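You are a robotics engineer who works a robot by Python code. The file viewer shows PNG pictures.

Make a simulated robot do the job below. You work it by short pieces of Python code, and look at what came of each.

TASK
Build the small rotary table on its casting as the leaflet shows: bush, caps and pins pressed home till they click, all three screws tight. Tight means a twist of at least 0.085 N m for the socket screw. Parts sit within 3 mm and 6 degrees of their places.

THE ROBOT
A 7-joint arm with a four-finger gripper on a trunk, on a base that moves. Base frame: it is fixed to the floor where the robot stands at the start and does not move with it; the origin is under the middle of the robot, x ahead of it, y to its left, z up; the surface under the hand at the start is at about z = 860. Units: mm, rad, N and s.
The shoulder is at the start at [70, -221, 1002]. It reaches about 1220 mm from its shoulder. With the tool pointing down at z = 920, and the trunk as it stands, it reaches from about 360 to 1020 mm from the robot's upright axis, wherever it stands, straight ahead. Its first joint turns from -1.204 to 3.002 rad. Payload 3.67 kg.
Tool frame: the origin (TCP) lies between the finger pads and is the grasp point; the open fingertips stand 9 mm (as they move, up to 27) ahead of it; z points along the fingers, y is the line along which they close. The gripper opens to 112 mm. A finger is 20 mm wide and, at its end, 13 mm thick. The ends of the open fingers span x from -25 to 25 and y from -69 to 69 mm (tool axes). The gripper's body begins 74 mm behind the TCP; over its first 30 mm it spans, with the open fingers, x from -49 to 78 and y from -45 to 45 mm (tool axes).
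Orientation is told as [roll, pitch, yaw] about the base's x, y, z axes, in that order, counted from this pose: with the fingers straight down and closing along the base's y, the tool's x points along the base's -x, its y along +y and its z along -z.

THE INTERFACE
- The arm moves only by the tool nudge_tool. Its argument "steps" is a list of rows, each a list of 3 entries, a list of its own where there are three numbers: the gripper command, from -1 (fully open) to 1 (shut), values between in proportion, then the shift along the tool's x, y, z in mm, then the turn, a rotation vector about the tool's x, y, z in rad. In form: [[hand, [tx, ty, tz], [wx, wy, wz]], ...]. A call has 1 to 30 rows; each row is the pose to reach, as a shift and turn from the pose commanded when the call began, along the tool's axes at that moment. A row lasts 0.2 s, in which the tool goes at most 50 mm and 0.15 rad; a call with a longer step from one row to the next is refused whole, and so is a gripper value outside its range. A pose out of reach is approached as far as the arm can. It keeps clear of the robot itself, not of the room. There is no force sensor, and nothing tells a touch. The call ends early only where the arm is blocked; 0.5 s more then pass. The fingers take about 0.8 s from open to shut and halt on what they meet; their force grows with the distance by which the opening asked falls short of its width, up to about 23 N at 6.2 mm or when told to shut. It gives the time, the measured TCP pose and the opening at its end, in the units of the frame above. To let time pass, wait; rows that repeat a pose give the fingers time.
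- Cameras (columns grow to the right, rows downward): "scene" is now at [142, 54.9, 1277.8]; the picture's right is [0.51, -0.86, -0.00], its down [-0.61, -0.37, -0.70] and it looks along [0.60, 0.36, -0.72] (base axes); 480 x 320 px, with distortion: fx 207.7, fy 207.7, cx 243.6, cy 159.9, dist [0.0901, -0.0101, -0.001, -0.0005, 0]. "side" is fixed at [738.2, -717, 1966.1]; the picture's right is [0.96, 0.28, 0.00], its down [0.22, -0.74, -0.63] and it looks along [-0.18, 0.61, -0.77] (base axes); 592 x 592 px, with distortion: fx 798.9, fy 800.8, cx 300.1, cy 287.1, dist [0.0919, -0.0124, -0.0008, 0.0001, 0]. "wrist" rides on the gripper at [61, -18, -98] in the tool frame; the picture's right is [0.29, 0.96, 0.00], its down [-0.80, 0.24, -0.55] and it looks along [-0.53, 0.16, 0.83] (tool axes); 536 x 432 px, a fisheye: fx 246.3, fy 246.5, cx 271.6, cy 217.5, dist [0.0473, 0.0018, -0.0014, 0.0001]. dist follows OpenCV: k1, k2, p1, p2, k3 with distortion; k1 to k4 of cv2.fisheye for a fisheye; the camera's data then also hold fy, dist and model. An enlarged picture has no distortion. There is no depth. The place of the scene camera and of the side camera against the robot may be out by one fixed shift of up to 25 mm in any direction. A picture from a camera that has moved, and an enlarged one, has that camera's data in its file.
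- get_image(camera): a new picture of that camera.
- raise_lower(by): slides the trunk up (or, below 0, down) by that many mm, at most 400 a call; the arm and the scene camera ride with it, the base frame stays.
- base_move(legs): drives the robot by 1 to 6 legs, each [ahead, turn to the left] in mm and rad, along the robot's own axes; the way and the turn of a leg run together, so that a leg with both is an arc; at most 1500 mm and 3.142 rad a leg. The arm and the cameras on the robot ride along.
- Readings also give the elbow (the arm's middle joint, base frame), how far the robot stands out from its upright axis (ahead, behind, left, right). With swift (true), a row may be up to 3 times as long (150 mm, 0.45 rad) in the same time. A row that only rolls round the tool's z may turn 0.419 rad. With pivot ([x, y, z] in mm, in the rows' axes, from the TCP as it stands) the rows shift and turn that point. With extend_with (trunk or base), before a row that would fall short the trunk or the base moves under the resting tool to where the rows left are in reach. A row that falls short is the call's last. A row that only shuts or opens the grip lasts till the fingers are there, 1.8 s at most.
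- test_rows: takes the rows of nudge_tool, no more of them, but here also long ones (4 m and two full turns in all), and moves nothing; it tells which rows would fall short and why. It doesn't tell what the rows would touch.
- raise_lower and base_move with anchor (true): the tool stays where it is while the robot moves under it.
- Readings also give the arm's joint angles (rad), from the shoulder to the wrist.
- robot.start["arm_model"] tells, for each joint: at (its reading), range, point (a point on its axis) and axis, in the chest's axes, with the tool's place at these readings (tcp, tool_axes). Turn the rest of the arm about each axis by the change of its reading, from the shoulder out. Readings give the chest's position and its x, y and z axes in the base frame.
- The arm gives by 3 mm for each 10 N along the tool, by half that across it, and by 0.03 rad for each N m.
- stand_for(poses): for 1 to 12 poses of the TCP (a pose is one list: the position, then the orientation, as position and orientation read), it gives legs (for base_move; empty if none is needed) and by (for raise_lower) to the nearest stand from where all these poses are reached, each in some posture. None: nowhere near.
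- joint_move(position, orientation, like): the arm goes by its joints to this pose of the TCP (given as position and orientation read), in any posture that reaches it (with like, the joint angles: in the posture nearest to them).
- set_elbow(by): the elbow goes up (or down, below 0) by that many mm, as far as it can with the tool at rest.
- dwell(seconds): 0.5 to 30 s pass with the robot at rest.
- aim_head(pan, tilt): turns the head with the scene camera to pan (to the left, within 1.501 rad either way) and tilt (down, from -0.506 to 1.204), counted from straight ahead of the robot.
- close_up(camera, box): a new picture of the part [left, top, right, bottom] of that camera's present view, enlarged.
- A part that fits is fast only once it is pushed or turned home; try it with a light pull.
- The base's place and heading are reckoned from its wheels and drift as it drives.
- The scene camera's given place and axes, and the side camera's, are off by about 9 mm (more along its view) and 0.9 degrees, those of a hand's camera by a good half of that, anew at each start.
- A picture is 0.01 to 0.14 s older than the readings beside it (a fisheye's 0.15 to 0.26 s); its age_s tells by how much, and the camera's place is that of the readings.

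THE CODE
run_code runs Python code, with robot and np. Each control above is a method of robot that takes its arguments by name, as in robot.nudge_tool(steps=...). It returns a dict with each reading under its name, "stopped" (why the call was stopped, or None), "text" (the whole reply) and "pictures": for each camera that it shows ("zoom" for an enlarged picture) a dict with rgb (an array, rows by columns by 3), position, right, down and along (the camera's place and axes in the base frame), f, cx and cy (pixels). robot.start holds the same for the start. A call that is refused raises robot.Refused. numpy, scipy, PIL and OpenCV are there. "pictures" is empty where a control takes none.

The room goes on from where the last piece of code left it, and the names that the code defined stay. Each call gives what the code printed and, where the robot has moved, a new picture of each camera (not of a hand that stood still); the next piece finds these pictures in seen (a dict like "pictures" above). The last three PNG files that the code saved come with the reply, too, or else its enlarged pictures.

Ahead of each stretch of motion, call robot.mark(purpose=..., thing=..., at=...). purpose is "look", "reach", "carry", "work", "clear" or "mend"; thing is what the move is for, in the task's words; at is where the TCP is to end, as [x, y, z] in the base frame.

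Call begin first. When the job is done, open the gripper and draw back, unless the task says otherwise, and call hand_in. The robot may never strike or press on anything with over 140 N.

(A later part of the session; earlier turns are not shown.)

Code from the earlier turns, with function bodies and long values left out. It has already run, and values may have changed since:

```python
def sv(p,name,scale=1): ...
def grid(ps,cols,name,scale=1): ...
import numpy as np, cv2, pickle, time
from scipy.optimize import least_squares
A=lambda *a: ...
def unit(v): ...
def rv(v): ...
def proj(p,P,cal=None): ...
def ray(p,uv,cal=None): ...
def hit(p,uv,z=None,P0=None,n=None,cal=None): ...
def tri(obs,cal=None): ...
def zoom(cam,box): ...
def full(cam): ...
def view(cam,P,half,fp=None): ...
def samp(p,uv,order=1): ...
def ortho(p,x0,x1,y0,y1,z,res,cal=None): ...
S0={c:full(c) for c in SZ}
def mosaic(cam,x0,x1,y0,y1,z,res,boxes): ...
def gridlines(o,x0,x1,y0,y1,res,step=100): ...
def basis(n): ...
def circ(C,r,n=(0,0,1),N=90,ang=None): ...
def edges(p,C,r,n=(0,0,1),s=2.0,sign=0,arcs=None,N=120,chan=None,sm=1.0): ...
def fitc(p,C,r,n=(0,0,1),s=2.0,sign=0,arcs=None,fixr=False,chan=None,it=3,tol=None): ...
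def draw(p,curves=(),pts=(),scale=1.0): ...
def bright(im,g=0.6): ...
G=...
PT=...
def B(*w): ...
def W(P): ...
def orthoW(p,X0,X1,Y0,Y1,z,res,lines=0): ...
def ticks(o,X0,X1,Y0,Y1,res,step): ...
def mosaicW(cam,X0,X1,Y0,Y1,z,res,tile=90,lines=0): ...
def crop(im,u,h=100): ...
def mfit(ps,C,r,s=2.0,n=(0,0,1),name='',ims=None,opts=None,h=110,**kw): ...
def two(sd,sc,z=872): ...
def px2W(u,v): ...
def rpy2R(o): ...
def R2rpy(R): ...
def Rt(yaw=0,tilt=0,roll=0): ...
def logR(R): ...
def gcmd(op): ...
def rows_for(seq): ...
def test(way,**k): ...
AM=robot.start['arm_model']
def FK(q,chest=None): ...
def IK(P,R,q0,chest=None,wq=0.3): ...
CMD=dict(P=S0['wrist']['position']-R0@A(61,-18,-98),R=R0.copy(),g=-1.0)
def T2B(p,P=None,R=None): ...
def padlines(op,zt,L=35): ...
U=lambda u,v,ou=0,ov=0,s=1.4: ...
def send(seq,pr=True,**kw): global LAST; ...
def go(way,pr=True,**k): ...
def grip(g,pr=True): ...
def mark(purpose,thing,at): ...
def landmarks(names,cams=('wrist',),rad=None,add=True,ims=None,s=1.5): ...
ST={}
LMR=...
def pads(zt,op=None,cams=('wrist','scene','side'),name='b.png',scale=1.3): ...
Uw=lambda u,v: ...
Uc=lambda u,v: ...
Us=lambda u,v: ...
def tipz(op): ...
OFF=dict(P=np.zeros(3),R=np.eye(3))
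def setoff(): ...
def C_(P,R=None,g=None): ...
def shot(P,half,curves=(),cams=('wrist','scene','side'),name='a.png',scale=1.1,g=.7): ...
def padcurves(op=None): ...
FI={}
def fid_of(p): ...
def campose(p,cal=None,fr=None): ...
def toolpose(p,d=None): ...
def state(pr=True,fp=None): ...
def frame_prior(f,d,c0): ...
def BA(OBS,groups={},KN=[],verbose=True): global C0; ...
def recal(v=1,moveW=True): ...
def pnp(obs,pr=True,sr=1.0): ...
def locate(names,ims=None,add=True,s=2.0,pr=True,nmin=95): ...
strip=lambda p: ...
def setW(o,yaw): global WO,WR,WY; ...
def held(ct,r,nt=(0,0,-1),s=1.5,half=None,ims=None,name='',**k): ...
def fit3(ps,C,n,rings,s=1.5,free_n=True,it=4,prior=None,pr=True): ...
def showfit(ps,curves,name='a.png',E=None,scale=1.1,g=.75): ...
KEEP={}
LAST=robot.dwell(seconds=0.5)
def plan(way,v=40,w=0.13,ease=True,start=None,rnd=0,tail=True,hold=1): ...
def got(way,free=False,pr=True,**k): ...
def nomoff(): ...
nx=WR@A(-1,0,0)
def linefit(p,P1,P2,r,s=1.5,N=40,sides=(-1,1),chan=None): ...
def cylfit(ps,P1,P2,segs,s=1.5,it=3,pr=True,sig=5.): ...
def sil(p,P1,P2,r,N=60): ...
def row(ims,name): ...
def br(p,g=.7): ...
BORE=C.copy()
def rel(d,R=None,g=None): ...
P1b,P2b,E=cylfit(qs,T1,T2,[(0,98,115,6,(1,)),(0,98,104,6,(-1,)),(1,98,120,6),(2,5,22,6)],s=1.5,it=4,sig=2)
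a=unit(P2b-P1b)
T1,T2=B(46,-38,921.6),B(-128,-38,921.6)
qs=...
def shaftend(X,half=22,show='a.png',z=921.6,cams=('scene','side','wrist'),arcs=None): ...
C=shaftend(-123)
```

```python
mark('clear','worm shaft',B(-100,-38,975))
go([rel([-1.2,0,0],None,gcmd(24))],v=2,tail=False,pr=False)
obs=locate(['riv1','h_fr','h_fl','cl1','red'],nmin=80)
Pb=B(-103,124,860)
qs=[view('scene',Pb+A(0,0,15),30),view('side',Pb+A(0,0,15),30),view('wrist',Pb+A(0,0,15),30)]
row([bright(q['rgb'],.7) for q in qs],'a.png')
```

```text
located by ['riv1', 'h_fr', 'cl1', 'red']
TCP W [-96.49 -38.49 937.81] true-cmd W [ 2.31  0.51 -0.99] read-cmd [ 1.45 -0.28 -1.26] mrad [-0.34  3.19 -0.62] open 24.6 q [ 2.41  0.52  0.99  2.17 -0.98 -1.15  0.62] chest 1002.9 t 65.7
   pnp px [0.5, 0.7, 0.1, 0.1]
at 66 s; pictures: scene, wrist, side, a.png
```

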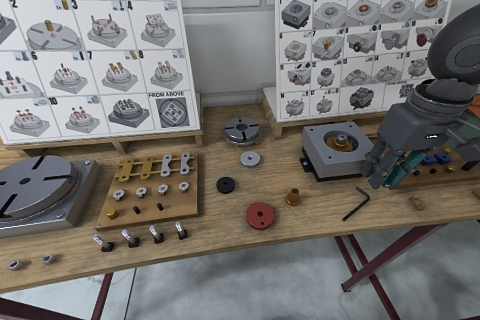

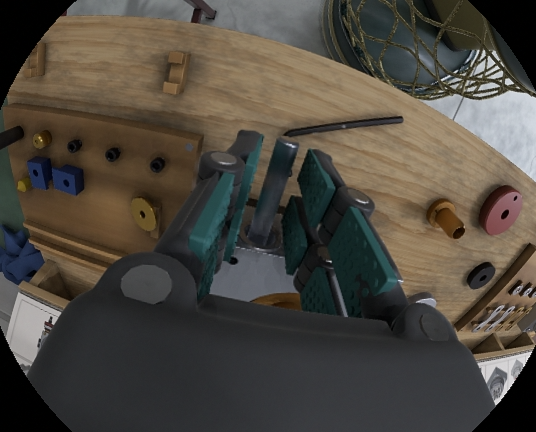

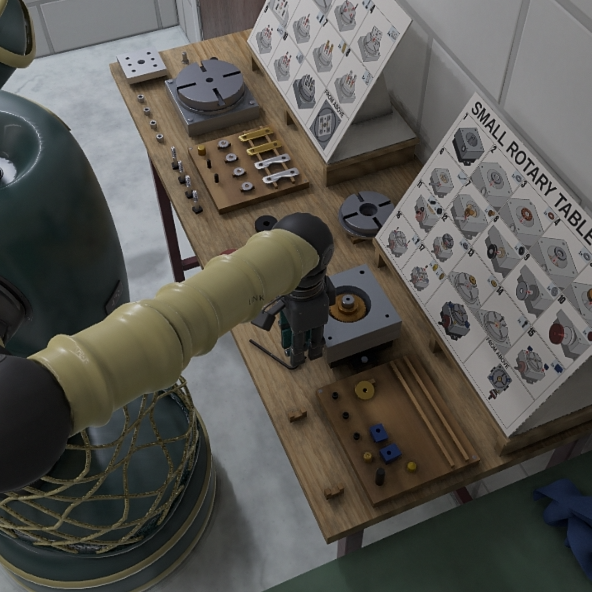

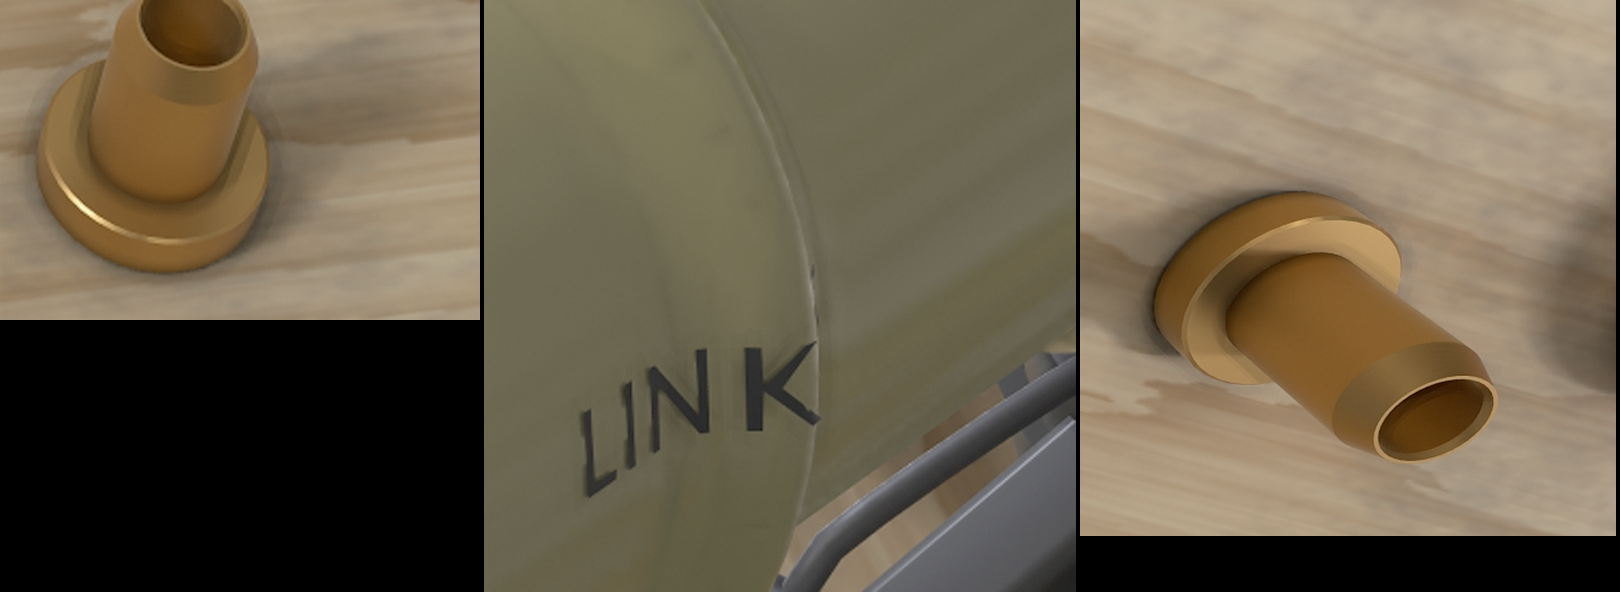

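```python
recal()
top,e=tri([(qs[0],(194,22)),(qs[2],(1435-1080,419))]); print(W(top),e)
qs=[view('scene',top-A(0,0,17),34),view('wrist',top-A(0,0,17),30),KEEP['bush']]
f=mfit(qs,top,7.0,s=.7,name='nose'); top=f['C']; xy=W(top)[:2]
for q in qs[:2]:
    for r,z in((15,866),(15.5,860.5)):
        g=fitc(q,B(*xy,z),r,s=1); print(q['cam'],r,z,W(g['C']),g['r'],g['n'])
cv=lambda:[circ(top,7.2),circ(B(*xy,W(top)[2]-5.5),9),circ(B(*xy,867),9),circ(B(*xy,866.5),15),circ(B(*xy,860.5),15)]
row([draw(br(q),cv(),scale=1.2) for q in qs],'a.png')
ims=[]
for k,c0,r in(('red',PT['red'],28.5),('black',PT['black'],21.3),('dial',B(68,205,873),25.5)):
    ps=[view('scene',c0,45),KEEP[k]]
    if k=='dial':
        c0,e=tri([(S0['scene'],G['dial']['scene']),(S0['side'],G['dial']['side'])]); print(W(c0))
    f=mfit(ps,c0,r,s=1.5,name=k); PT[k+'_top']=f['C']
    for q in ps: ims.append(draw(br(q),[circ(f['C'],f['r']),circ(B(*W(f['C'])[:2],860),f['r']+.5),circ(f['C'],6.3)],scale=.7))
grid(ims,4,'b.png')
```

```text
scene [-0.67 -0.18  0.08] [ 4.21  0.07 25.09] +- [0.03 0.05 0.06] [0.58 0.46 0.65]
side [-0.39 -0.47  0.2 ] [9.87 8.42 8.61] +- [0.05 0.06 0.06] [1.34 1.17 1.43]
wrist [-0.08 -0.42  0.09] [-0.19  3.85 -0.48] +- [0.04 0.05 0.06] [0.18 0.23 0.36]
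C0 [ 0.7   0.35 -0.66] {'cl': 888.15, 'riv': 875.42, 'top': 935.36} rms mm 0.027 worst [('red', 'wrist', 0.06), ('h_bl', 'scene', 0.06), ('h_fr', 'scene', 0.06), ('h_bl', 'wrist', 0.05)]
W [591.69  58.76  -0.63] 39.438701803064625
[-94.98 131.45 896.3 ] [0.11, 0.11]
nose [-94.8  131.6  896.17] r [np.float64(6.77), np.float64(6.78), np.float64(6.76)] n [100, 120, 120] miss [0.04, 0.08, 0.09]
scene 15 866 [-93.81 130.96 866.  ] 15.03261806313144 80
scene 15.5 860.5 [-94.65 131.18 860.5 ] 15.370320850688085 48
wrist 15 866 [-94.28 133.25 866.  ] 14.935426313695876 68
wrist 15.5 860.5 [-95.01 131.05 860.5 ] 14.807916843168007 72
red [-125.14  212.37  873.66] r [np.float64(28.88), np.float64(27.58)] n [111, 120] miss [0.22, 0.22]
black [-34.54 275.67 870.24] r [np.float64(21.89), np.float64(21.52)] n [107, 96] miss [0.31, 0.31]
[ 38.44 205.17 872.14]
dial [ 38.5  205.17 872.26] r [np.float64(25.73), np.float64(25.58)] n [67, 99] miss [0.28, 0.28]
at 66 s; pictures: a.png, b.png
```

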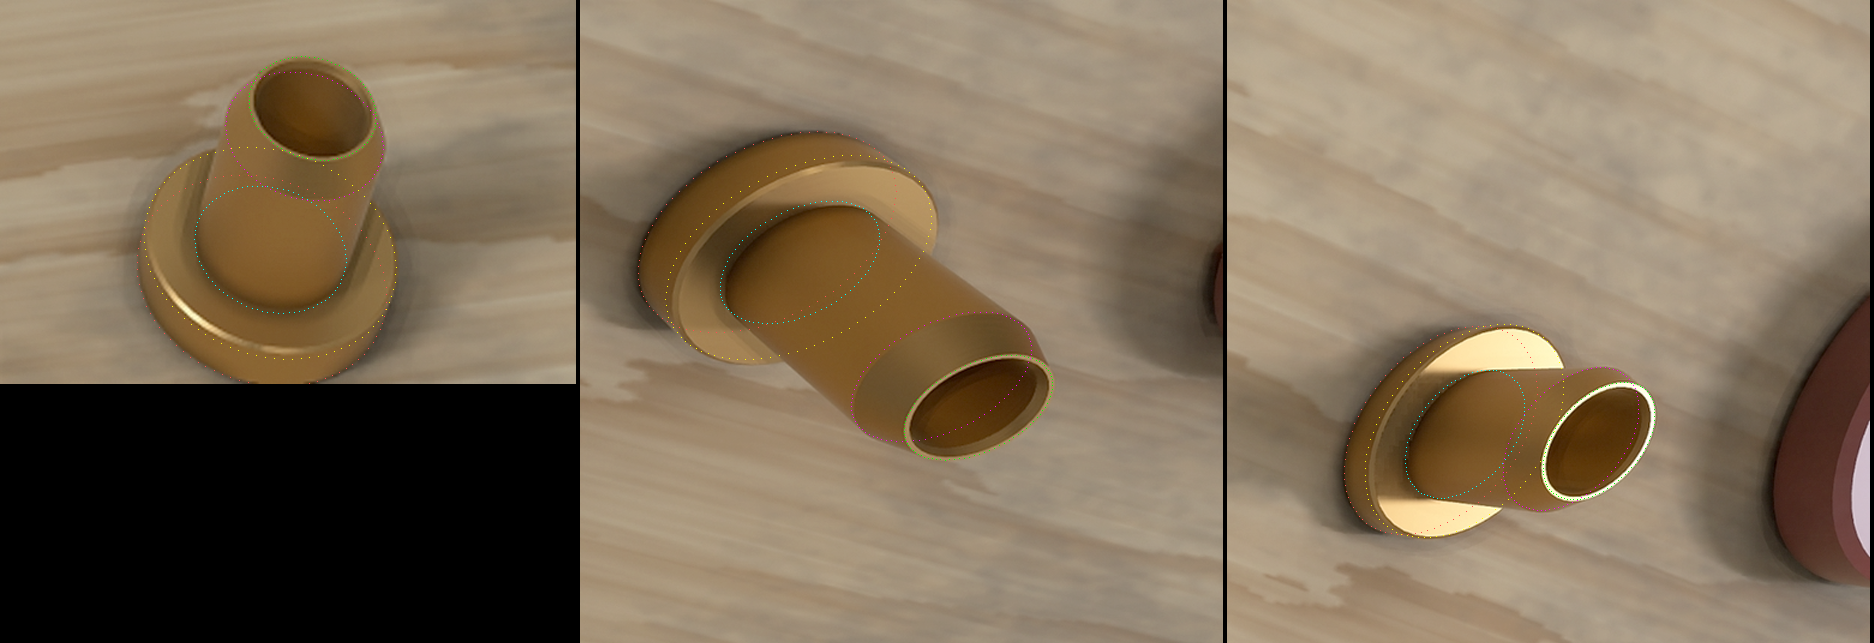

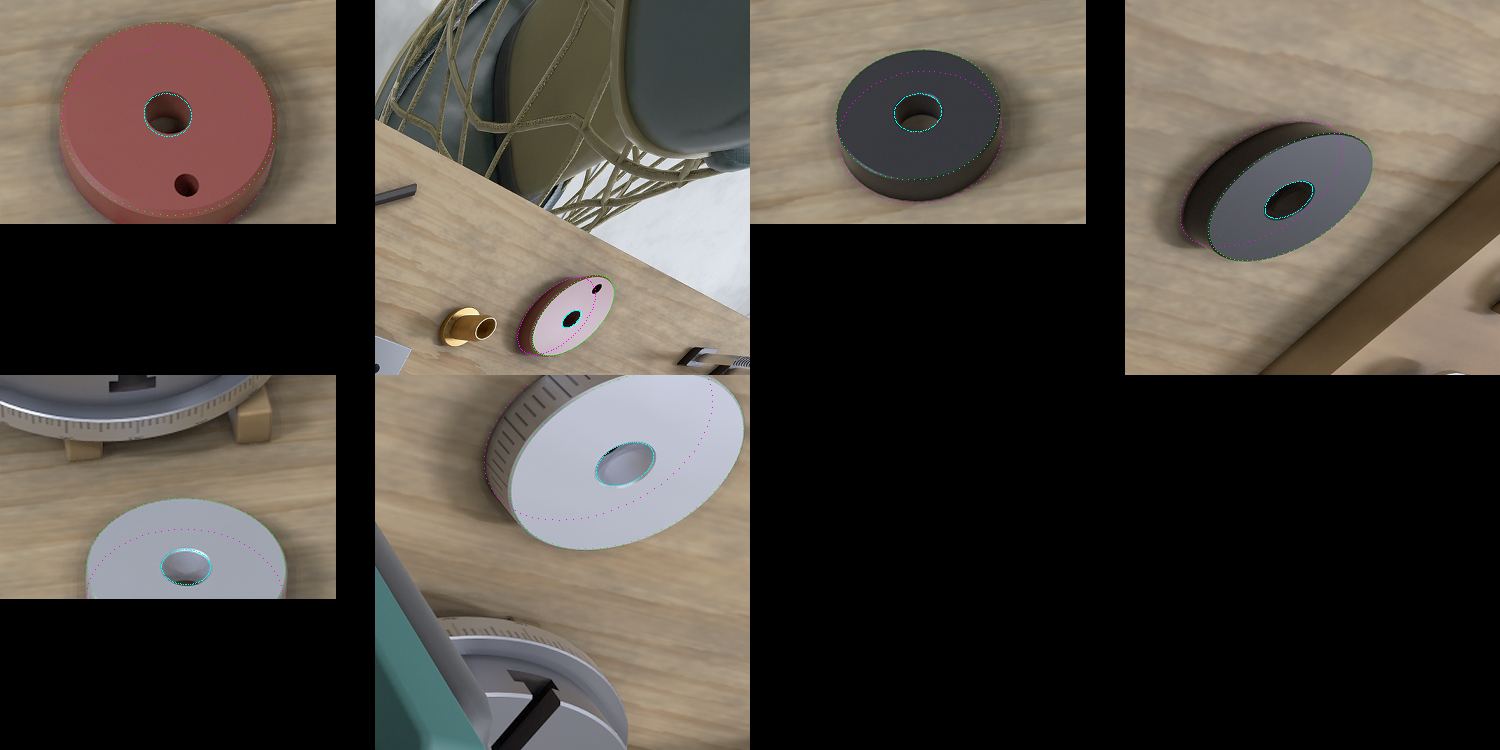

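```python
lo,hi=A(AM['range']).T
def IKm(P,R,q0,chest,k=3.0):
    "solution that keeps off the limits"
    mid=(lo+hi)/2; half=(hi-lo)/2; q0=np.clip(q0,lo+.02,hi-.02)
    def f(q): p,r,_,_=FK(q,chest); return np.r_[p-P,300*logR(r.T@R),k*((q-mid)/half)**4]
    o=least_squares(f,q0,bounds=(lo+.005,hi-.005),max_nfev=60); return o.x,np.linalg.norm(o.fun[:6])
def scan(P,R,dz,n=12,dx=(0,0)):
    rng=np.random.default_rng(1); out=[]; ch=A(dx[0],dx[1],1002.6+dz)
    for i in range(n):
        q,e=IKm(P,R,rng.uniform(lo,hi)*.8+.1*(lo+hi),ch)
        if e<2 and not any(np.abs(q-o[1]).max()<.3 for o in out): out.append((np.min(np.minimum(q-lo,hi-q)),q,W(FK(q,ch)[2][3])))
    for m,q,el in sorted(out,key=lambda o:-o[0])[:4]: print('    m %.2f'%m,q,'elbow',el.round())
for dz in(250,380):
    for k,(P,R) in {'disc far':(B(-165,-38,921.6),Rt(0,90,180)),'disc near':(B(-100,-38,921.6),Rt(0,90,180)),'bush pick':(B(-105,131,905),Rt(0,55))}.items():
        print(dz,k); scan(P,R,dz)
for dx in(-250,):
    for k,(P,R) in {'disc far':(B(-165,-38,921.6),Rt(0,90,180)),'bush pick':(B(-105,131,905),Rt(0,55)),'dial':(B(38,205,890),Rt(180))}.items():
        print('base',dx,k); scan(P,R,0,dx=(dx,0))
print(robot.stand_for(poses=[[*map(float,B(-165,-38,921.6)),*map(float,R2rpy(Rt(0,90,180)))],[*map(float,B(-100,-38,921.6)),*map(float,R2rpy(Rt(0,90,180)))],[*map(float,B(38,205,890)),*map(float,R2rpy(Rt(150)))]])['text'])
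sv(np.zeros((8,8,3),np.uint8),'a.png')
```

```text
250 disc far
    m 0.07 [ 1.08  1.06  1.08  2.44  1.99 -0.96 -1.16] elbow [-676. -376. 1106.]
    m 0.07 [ 2.86  2.37 -0.5   2.44 -0.34  0.24  0.81] elbow [-861. -107.  873.]
    m 0.07 [ 1.18  1.03  0.96  2.44 -1.15  1.02  2.02] elbow [-652. -385. 1124.]
    m 0.01 [ 2.95  2.27 -0.62  2.44  2.44 -0.31 -1.93] elbow [-852. -158.  902.]
250 disc near
    m 0.15 [ 1.05  0.96  1.21  2.36  2.12 -0.92 -1.21] elbow [-626. -375. 1081.]
    m 0.15 [ 1.21  0.92  1.03  2.36 -1.03  1.02  2.  ] elbow [-590. -388. 1115.]
    m 0.01 [ 2.96  2.56 -0.49  2.36  0.14  0.31  0.27] elbow [-790.  -64.  811.]
250 bush pick
380 disc far
    m 0.32 [ 0.76  0.99  1.26  2.19  1.75 -0.91 -1.02] elbow [-686. -338. 1149.]
    m 0.32 [ 0.98  0.93  0.99  2.19 -1.35  1.06  2.16] elbow [-630. -363. 1181.]
    m 0.12 [ 2.85  2.4  -0.6   2.19  1.43 -0.16 -1.04] elbow [-860.  -88.  993.]
380 disc near
    m 0.39 [ 0.8   0.89  1.3   2.13  1.86 -0.88 -1.06] elbow [-634. -338. 1131.]
    m 0.39 [ 1.03  0.83  1.02  2.13 -1.24  1.05  2.15] elbow [-572. -362. 1174.]
    m 0.01 [ 2.96  2.52 -0.63  2.13  2.03 -0.11 -1.66] elbow [-801.  -76.  951.]
380 bush pick
    m 0.17 [ 1.01  0.55  1.1   2.34 -0.28  1.26 -1.62] elbow [-440. -316. 1126.]
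    m 0.01 [ 0.92  0.58  1.19  2.34  2.86 -1.24  1.43] elbow [-472. -308. 1099.]
base -250 disc far
    m 0.28 [ 2.21  0.75  0.59  2.24  2.43 -0.83 -0.58] elbow [-732. -201. 1214.]
    m 0.28 [ 1.5   1.03  1.47  2.24 -0.32  0.53  1.78] elbow [-817. -245.  978.]
    m 0.12 [ 2.45 -0.15 -0.07  2.24 -0.64  1.49 -2.88] elbow [-452.  105. 1377.]
    m 0.10 [-1.05  2.28 -2.38  2.24  2.49 -0.73 -0.74] elbow [-763. -224. 1157.]
base -250 bush pick
    m 0.29 [ 1.89  0.61  1.3   2.23  0.77  0.87 -1.8 ] elbow [-616. -205. 1134.]
    m 0.29 [ 2.27  0.44  0.89  2.23  0.6   0.62 -1.35] elbow [-600. -121. 1295.]
    m 0.01 [-1.15  2.56 -1.96  2.23 -2.4  -0.81  1.44] elbow [-614. -191. 1177.]
base -250 dial
    m 0.43 [1.91 0.03 1.32 1.37 1.96 1.42 0.57] elbow [-381.  -25. 1169.]
solution.py:74: UserWarning: Gimbal lock detected. Setting third angle to zero since it is not possible to uniquely determine all angles.
legs: [[-150.0, 0.0]]
by: 0.0
at 66 s; pictures: scene, wrist, side, a.png
```

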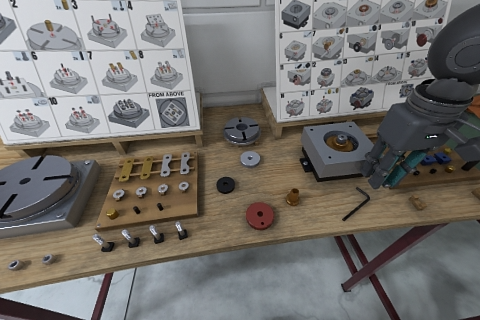

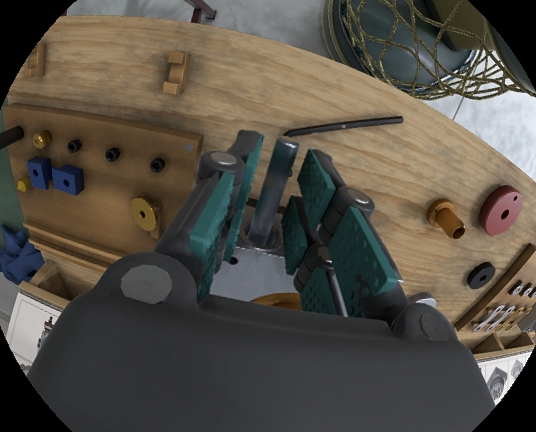

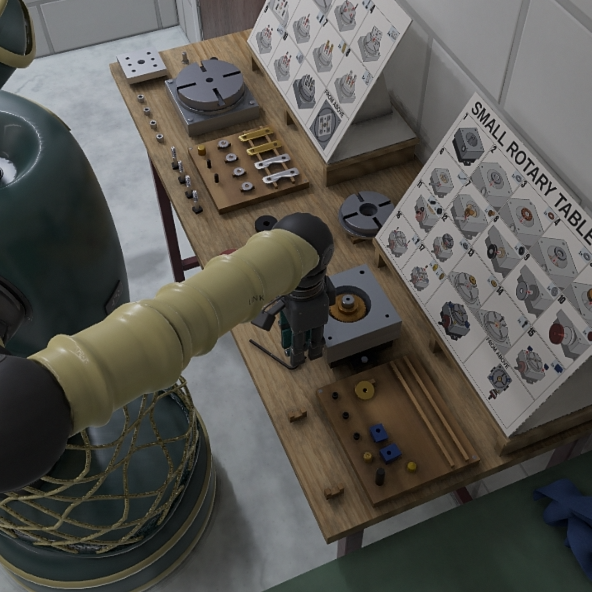

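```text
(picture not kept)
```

```python
lib11=r'''
DR=dict(R=np.eye(3),t=np.zeros(3))
def _fix(p,cam):
    p['cam']=cam
    if cam!='side':
        p['position']=DR['R']@p['position']+DR['t']
        for k in('right','down','along'): p[k]=DR['R']@p[k]
    return p
def zoom(cam,box): return _fix(robot.close_up(camera=cam,box=[float(b) for b in box])['pictures']['zoom'],cam)
def full(cam): return _fix(robot.get_image(camera=cam)['pictures'][cam],cam)
def readP(): return DR['R']@A(LAST['position'])+DR['t']
def readR(): return DR['R']@rpy2R(LAST['orientation'])
def state(pr=True,fp=None):
    fp=fp or full('wrist'); f=fid_of(fp)
    if f not in FI: FI[f]=dict(p=strip(fp),cP=CMD['P'].copy(),cR=CMD['R'].copy(),rP=readP(),rR=readR(),t=LAST['t'],q=A(LAST['joint angles']),free=True)
    P,R=toolpose(fp); ST.update(P=P,R=R,fp=fp,fid=f)
    if pr: print('TCP W',W(P),'true-cmd',(P-CMD['P'])@WR,'read-cmd',(readP()-CMD['P'])@WR,'mrad',1000*logR(R@CMD['R'].T)@WR,'open',LAST['opening'],'q',A(LAST['joint angles']),'t',LAST['t'])
    return P,R
def chestT(r):
    ax=A(r['chest axes']); yaw=np.arctan2(ax[0,1]-ax[1,0],ax[0,0]+ax[1,1]); return rv([0,0,yaw]),A(r['chest position'])*A(1,1,0)
def drive(legs,**k):
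    global LAST
    Ra,ta=chestT(LAST); LAST=robot.base_move(legs=legs,**k); Rb,tb=chestT(LAST); print(LAST['stopped'],LAST['text'])
    P=DR['R'].T@(CMD['P']-DR['t']); P=Rb@Ra.T@(P-ta)+tb; CMD['P']=DR['R']@P+DR['t']; CMD['R']=Rb@Ra.T@CMD['R']
def register(names,s=(6,1.5),ims=None,cam='scene'):
    "base drift from the head camera's view of known holes"
    fp=full(cam); obs=[]
    for k in names:
        p=view(cam,PT[k],40,fp); r=LMR[k]; g=p['rgb'].astype(float).mean(2); best=None
        for dx in np.arange(-s[0],s[0]+.1,1.):
            for dy in np.arange(-s[0],s[0]+.1,1.):
                c=PT[k]+A(dx,dy,0); i=np.nanmean(samp(p,proj(p,circ(c,r*.6,N=12)))); o=np.nanmean(samp(p,proj(p,circ(c,r*1.5,N=12))))
                if best is None or o-i>best[0]: best=(o-i,c)
        f=fitc(p,best[1],r,s=s[1],sign=1); ok=f is not None and f['n']>95 and abs(f['r']-r)<.3
        print(k,ok,None if f is None else((f['C']-PT[k])@WR,f['r'].round(2),f['n']))
        if ok: obs.append((PT[k],p,f['px']))
    c0=np.mean([o[0] for o in obs],0)
    def res(x): return np.concatenate([proj(p,rv([0,0,x[2]]).T@(X-c0-A(x[0],x[1],x[3]))+c0)-uv for X,p,uv in obs]+[[x[3]/.5]])
    o=least_squares(res,np.zeros(4),x_scale=[1,1,.002,1]); x=o.x; print('drift',x[:2],'mrad',x[2]*1000,'dz',x[3],'res px',np.abs(o.fun).max().round(2))
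    Rz=rv([0,0,x[2]]); t=c0+A(x[0],x[1],x[3])-Rz@c0
    DR.update(R=Rz@DR['R'],t=Rz@DR['t']+t); CMD['P']=Rz@CMD['P']+t; CMD['R']=Rz@CMD['R']
'''
open('lib11.py','w').write(lib11); exec(lib11)
nomoff()
mark('clear','worm shaft',B(-100,-38,1010))
got([(B(-98,-38,1010),None,gcmd(34))],v=35,hold=0)
mark('reach','bush',B(-290,120,1010))
drive([[-250,0]])
state()
sv(bright(view('scene',B(0,0,930),150)['rgb'],.8),'a.png',2)
```

```text
TCP W [ -99.02  -37.82 1009.45] true-cmd [-0.32  0.52 -1.21] read-cmd [ 0.34 -0.34 -0.43] mrad [ 1.05 -0.03 -1.88] open 34.1 q [ 2.48  0.55  1.05  2.12 -0.89 -1.26  0.56] t 67.3
None t: 69.2
position: [295.9, -31.1, 1007.3]
orientation: [0.003, 0.002, 0.69]
opening: 34.1
joint angles: [2.478, 0.548, 1.054, 2.117, -0.887, -1.262, 0.565]
elbow: [122.3, -463.2, 1353.3]
trunk travel left (down, up): [-450.0, 390.0]
robot x, y, heading: [-246.2, -2.4, 0.005]
stands out: [597.0, 280.0, 300.0, 556.0]
chest position: [-247.0, -0.1, 1002.0]
chest axes: [[1.0, 0.0044, -0.001], [-0.0044, 1.0, 0.0004], [0.001, -0.0004, 1.0]]
head pan, tilt: [0.539, 0.799]
TCP W [-286.66  119.56 1007.66] true-cmd [ 1.53 -0.64 -3.  ] read-cmd [ 2.66 -1.7  -2.73] mrad [ 1.24 -0.17 -2.67] open 34.1 q [ 2.48  0.55  1.05  2.12 -0.89 -1.26  0.56] t 69.2
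at 69 s; pictures: scene, wrist, side, a.png
```

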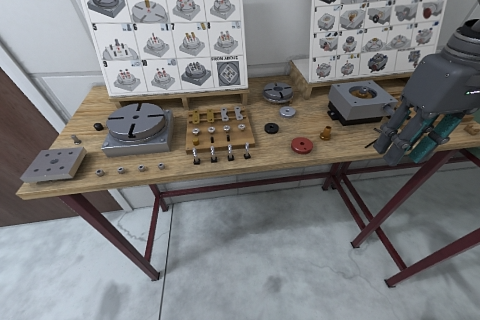

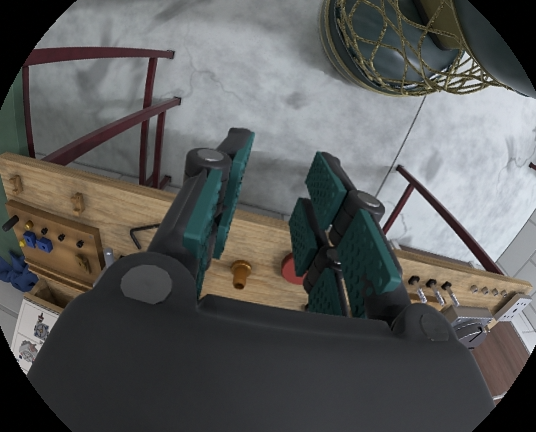

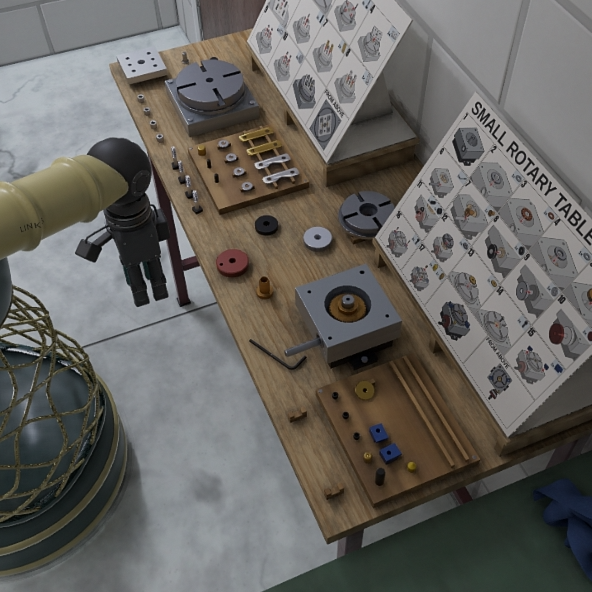

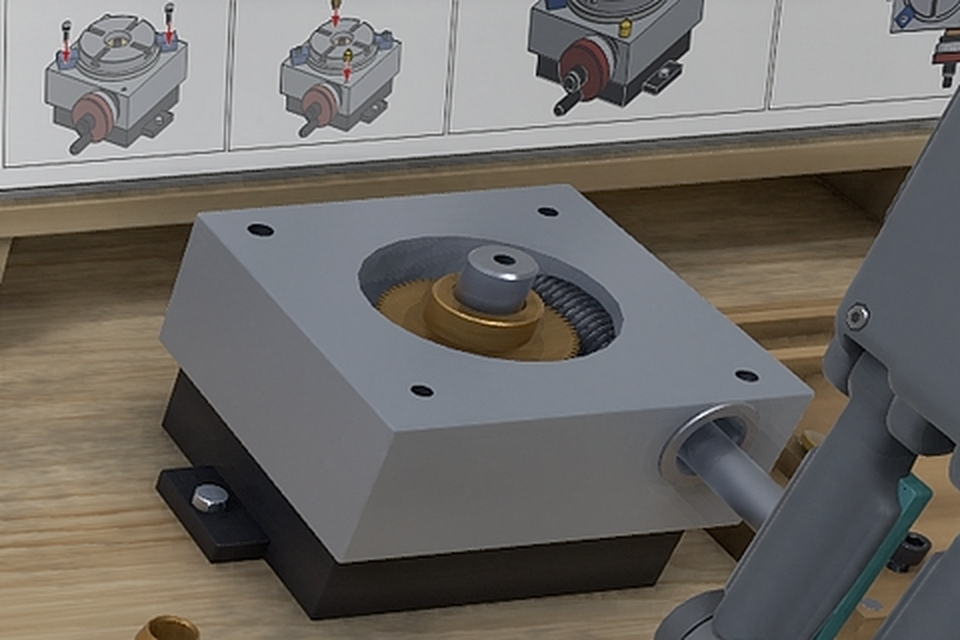

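```python
register(['h_fl','h_bl','h_br','h_fr','post','red','table'])
state()
fs=full('scene'); fd=full('side')
pc=zoom('scene',[78,112,118,139]); pd=zoom('side',[180,45,225,90])
row([bright(pc['rgb'],.6),bright(pd['rgb'],.6)],'a.png')
Pc,e=tri([(fs,(98.5,124.5)),(fd,(213.5,57.5))]); print('cap',W(Pc),e)
T1,T2=B(49.4,-38,921.6),B(-124.6,-38,919)
qs=[view('side',B(-100,-38,920),35),view('scene',B(-90,-38,920),35)]
P1b,P2b,E=cylfit(qs,T1,T2,[(0,120,172,6),(1,120,140,6)],s=2,it=4,sig=1.5); a=unit(P2b-P1b)
row([draw(br(q),[sil(q,P1b,P2b,6,200),circ(P2b,4.8,a),circ(BORE,10,nx)],scale=1.2) for q in qs],'b.png')
```

```text
h_fl True (array([3.75, 1.07, 0.  ]), np.float64(3.15), 120)
h_bl True (array([3.85, 1.45, 0.  ]), np.float64(4.15), 120)
h_br True (array([4.35, 1.42, 0.  ]), np.float64(3.14), 120)
h_fr True (array([4.33, 0.95, 0.  ]), np.float64(3.16), 120)
post True (array([4.09, 1.18, 0.  ]), np.float64(3.14), 120)
red True (array([2.83, 0.9 , 0.  ]), np.float64(6.24), 120)
table False (array([2.55, 2.43, 0.  ]), np.float64(16.76), 30)
drift [-1.79 -3.34] mrad -4.733740834213721 dz -0.23157321124216526 res px 0.46
TCP W [-289.76  119.37 1007.43] true-cmd [ 1.53 -0.65 -3.  ] read-cmd [ 2.65 -1.71 -2.73] mrad [ 1.24 -0.17 -2.67] open 34.1 q [ 2.48  0.55  1.05  2.12 -0.89 -1.26  0.56] t 69.2
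cap [ 39.03 777.5  879.93] [3.05, 3.05]
  cyl W [ 49.41 -39.83 920.65] [-124.59  -38.5   918.36] dir [-999.88    7.66  -13.15] inl 0.69
at 69 s; pictures: a.png, b.png
```

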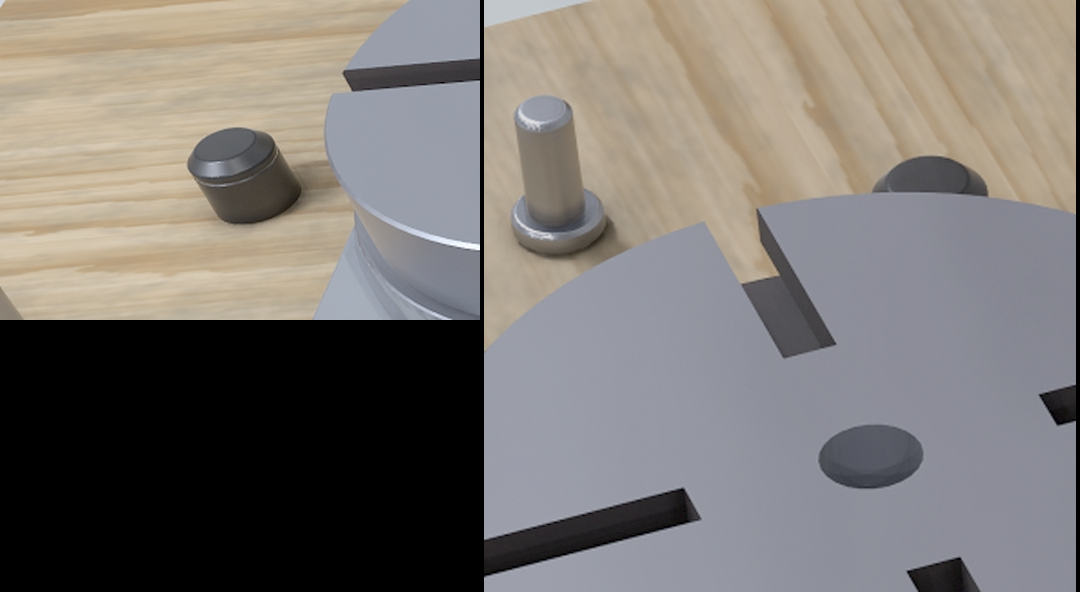

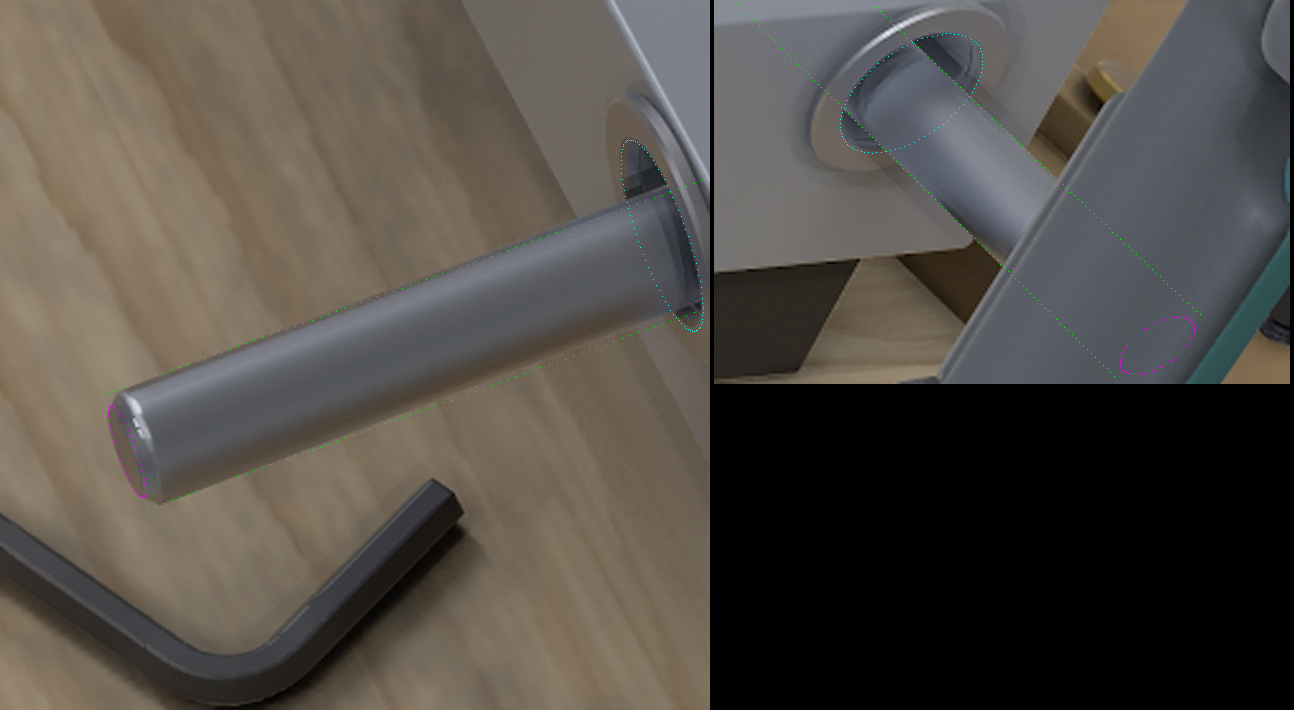

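```python
def box(x0,x1,y0,y1,z0,z1,N=25):
    c=[A(x,y,z) for x in(x0,x1) for y in(y0,y1) for z in(z0,z1)]
    return np.concatenate([np.linspace(a,b,N) for i,a in enumerate(c) for b in c[i+1:] if np.sum(a!=b)==1])
P,R=ST['P'],ST['R']
cv=[T2B(box(-32,32,-40,40,-150,-74),P,R),T2B(box(-49,78,-45,45,-104,-74),P,R),T2B(box(48,100,-42,0,-130,-82),P,R)]
qs=[view('side',T2B([20,0,-90],P,R),125),view('scene',T2B([10,0,-80],P,R),130)]
row([draw(br(q,.6),cv,scale=1.6) for q in qs],'a.png')
```

```text
at 69 s; pictures: a.png
```

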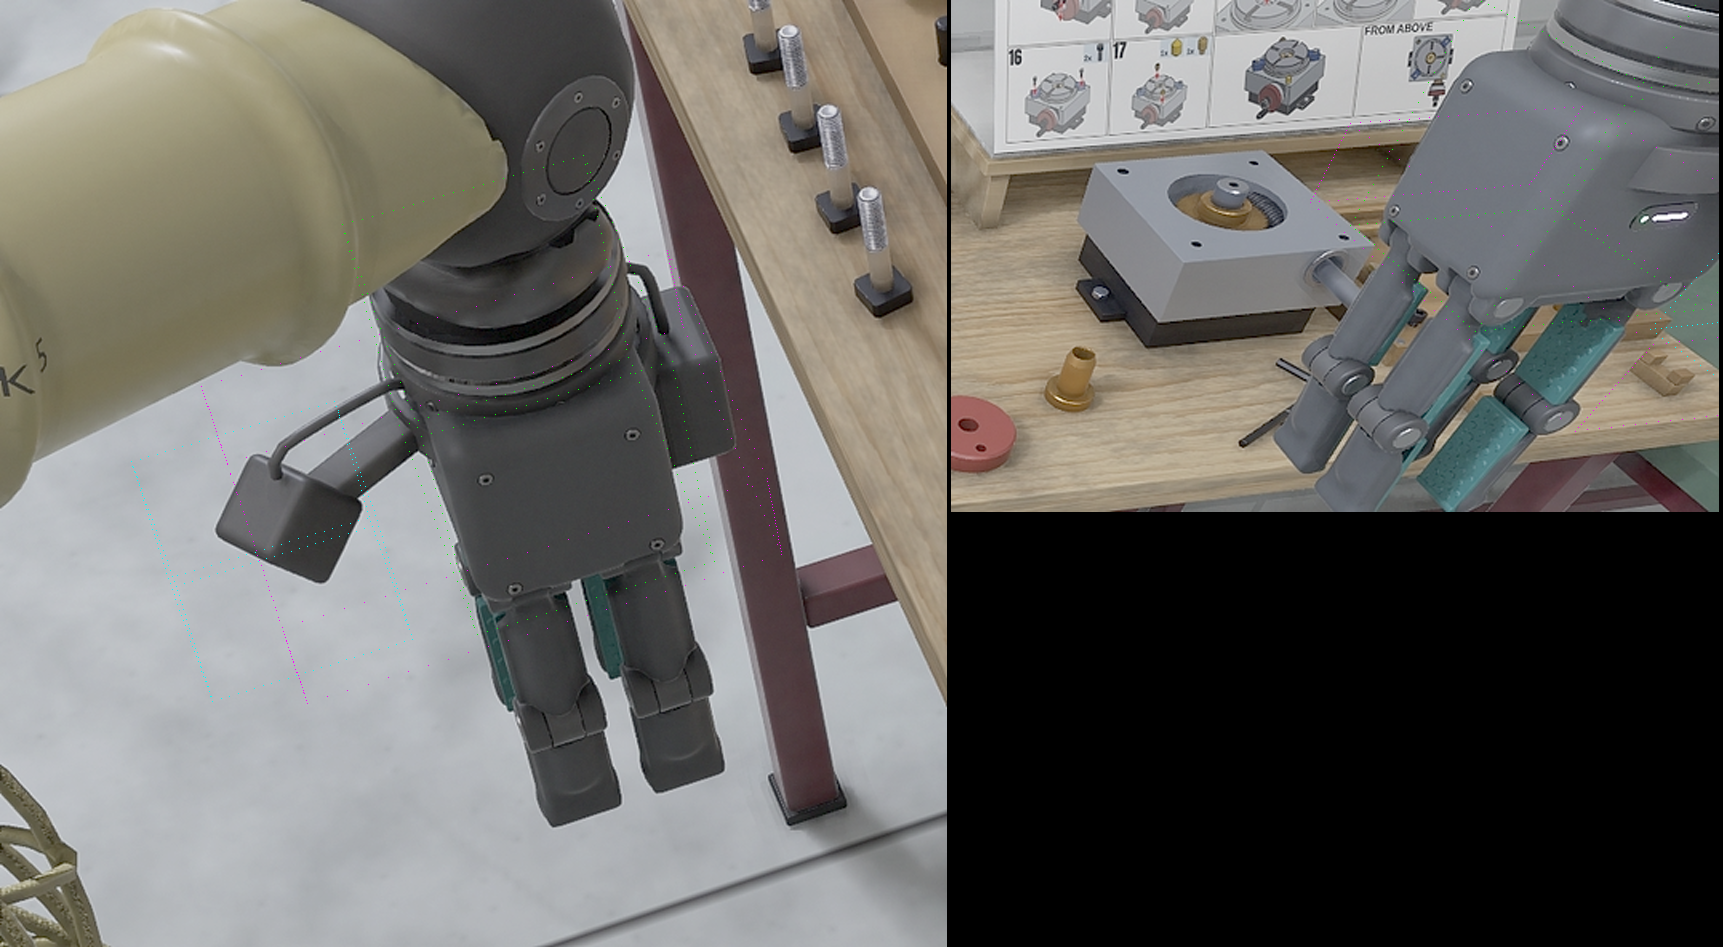

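```python
def simIK(seq,q0,chest=None,k=1.0,wq=6.):
    q=A(q0); out=[]; mid=(lo+hi)/2; half=(hi-lo)/2
    for P,R,g in seq:
        Pr=DR['R'].T@(P-DR['t']); Rr=DR['R'].T@R; qp=np.clip(q,lo+.011,hi-.011)
        def f(x): p,r,_,_=FK(x,chest); return np.r_[p-Pr,300*logR(r.T@Rr),wq*(x-qp),k*((x-mid)/half)**4]
        o=least_squares(f,qp,bounds=(lo+.01,hi-.01),max_nfev=30); q=o.x; out.append((q,np.linalg.norm(o.fun[:6])))
    return out
def tway(way): 
    K=[];P,R=CMD['P'],CMD['R']
    for q in way:
        P=q[0] if q[0] is not None else P; R=q[1] if len(q)>1 and q[1] is not None else R; K.append((P,R,CMD['g']))
    return robot.test_rows(steps=rows_for(K))['text']
Rb=Rt(0,75); Pg=B(-106.7,131.5,901.7)
way=[(Pg-35*Rb[:,2],Rb),(Pg,),(Pg+A(0,0,40),),(B(-170,-38,945),Rt(0,-15)),(B(-110,-38,935),)]
print(tway(way))
s=simIK(plan(way,v=40),LAST['joint angles'])
for q,e in s[::2]: print(q,round(e,1))
sv(np.zeros((8,8,3),np.uint8),'a.png')
```

```text
every row is in reach
[ 2.48  0.55  1.06  2.12 -0.91 -1.24  0.57] 0.0
[ 2.47  0.58  1.05  2.19 -1.08 -1.04  0.66] 0.0
[ 2.46  0.6   1.01  2.27 -1.38 -0.81  0.87] 0.1
[ 2.35  0.63  1.02  2.34 -1.88 -0.72  1.22] 0.1
[ 2.12  0.68  1.13  2.38 -2.41 -0.8   1.5 ] 0.1
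[ 1.79  0.72  1.3   2.38 -2.85 -0.92  1.58] 0.3
[ 1.33  0.67  1.77  2.3  -2.82 -1.    1.19] 0.0
[ 1.47  0.7   1.76  2.27 -2.47 -1.04  1.08] 0.1
[ 1.58  0.7   1.75  2.19 -2.11 -1.13  0.91] 0.0
[ 1.65  0.69  1.74  2.08 -1.82 -1.27  0.75] 0.0
[ 1.7   0.65  1.72  1.95 -1.6  -1.45  0.63] 0.0
[ 1.74  0.6   1.68  1.82 -1.44 -1.63  0.54] 0.0
[ 1.77  0.55  1.61  1.67 -1.32 -1.82  0.46] 0.0
[ 1.79  0.46  1.55  1.53 -1.28 -1.9   0.4 ] 0.0
[ 1.79  0.42  1.53  1.46 -1.28 -1.89  0.37] 0.0
[ 1.81  0.41  1.51  1.44 -1.27 -1.87  0.36] 0.0
at 69 s; pictures: scene, wrist, side, a.png
```

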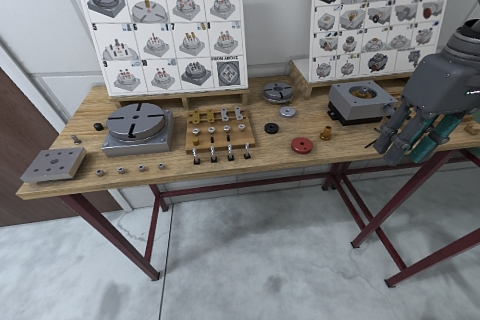

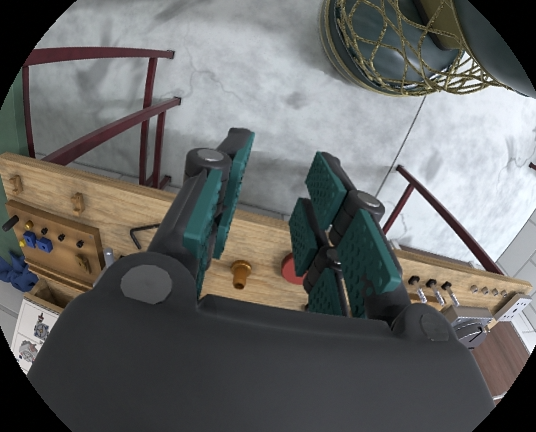

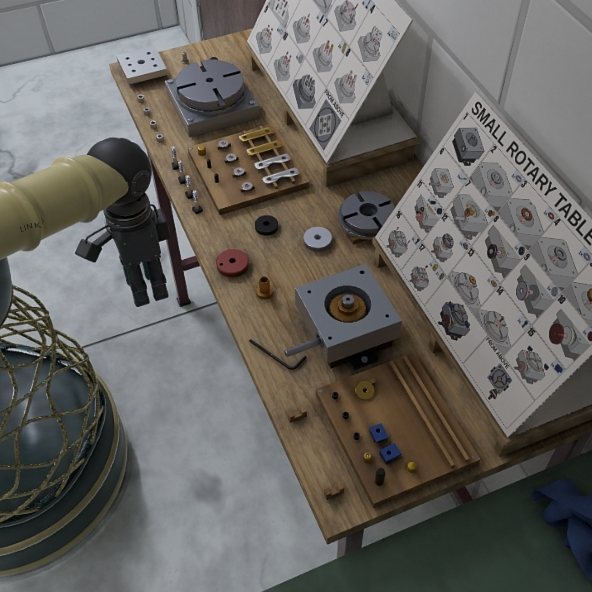

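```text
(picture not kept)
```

```python
for yaw,th in((-25,75),(-12,75),(0,75),(15,75),(15,70)):
    Rb=Rt(yaw,th); Pg=B(-94.8,131.5,872.6)-Rb@A(25,0,19)
    way=[(Pg-35*Rb[:,2],Rb),(Pg,)]
    s=simIK(plan(way,v=40),LAST['joint angles']); Q=np.array([q for q,e in s])
    print(yaw,th,Q[-1],'travel',np.abs(np.diff(Q,axis=0)).sum(0),'elbow',W(FK(Q[-1])[2][3]).round(),tway(way))
sv(np.zeros((8,8,3),np.uint8),'a.png')
```

```text
-25 75 [ 2.1   0.29  0.97  2.29 -2.8  -1.39  2.19] travel [0.46 0.26 0.19 0.37 1.89 1.05 1.62] elbow [-502. -104. 1242.] every row is in reach
-12 75 [ 1.67  0.58  1.42  2.31 -2.85 -1.22  1.59] travel [0.84 0.14 0.5  0.38 1.94 0.95 1.62] elbow [-583. -212. 1042.] every row is in reach
0 75 [ 1.24  0.66  1.82  2.3  -2.85 -1.    1.14] travel [1.24 0.23 0.89 0.35 1.95 0.8  1.53] elbow [-640. -214.  869.] every row is in reach
15 75 [ 1.57  0.76  1.47  2.23 -2.82 -0.54  1.28] travel [0.9  0.33 0.5  0.3  1.95 0.72 0.79] elbow [-673. -240. 1000.] every row is in reach
15 70 [ 1.69  0.74  1.39  2.22 -2.68 -0.55  1.25] travel [0.79 0.3  0.42 0.26 1.8  0.72 0.72] elbow [-663. -236. 1044.] every row is in reach
at 69 s; pictures: scene, wrist, side, a.png
```

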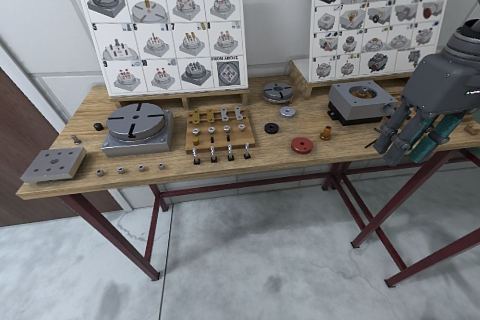

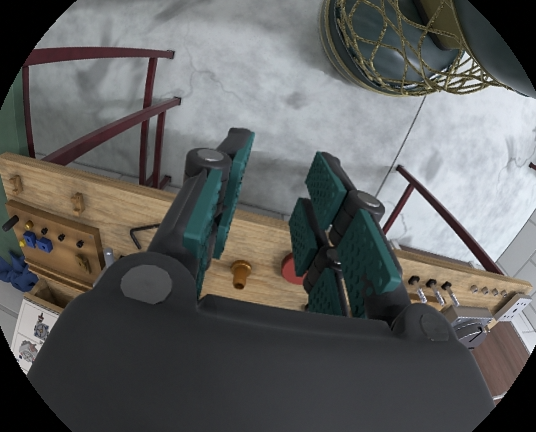

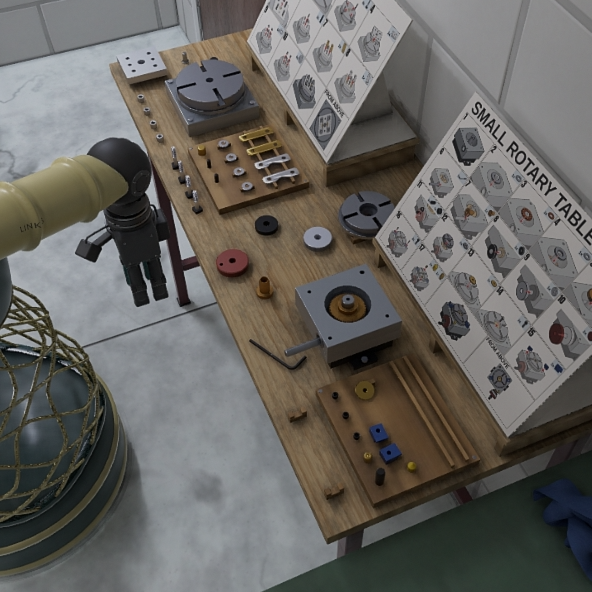

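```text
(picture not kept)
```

```python
nomoff()
Rb=Rt(10,72); Pg=B(-94.8,131.5,873.0)-Rb@A(25,0,19)
mark('reach','bush',Pg)
got([(Pg-55*Rb[:,2]+A(0,0,8),Rb,gcmd(34)),(Pg-22*Rb[:,2],)],v=30,w=.11,rnd=12)
print(LAST['elbow'])
top=B(-94.8,131.55,896.2)
ps=shot(top-A(0,0,10),42,padcurves()+[circ(top,7.2),circ(B(-94.8,131.55,867.5),15),circ(B(-94.8,131.55,890.7),9)])
```

```text
TCP W [-126.65  123.73  910.59] true-cmd [-0.35 -2.    0.48] read-cmd [ 1.01 -0.74 -0.21] mrad [ 4.87 -3.56  1.95] open 34.1 q [ 1.75  0.76  1.32  2.3  -2.85 -0.65  1.45] t 73.7
[224.7, -553.2, 1061.1]
at 74 s; pictures: scene, wrist, side, a.png
```

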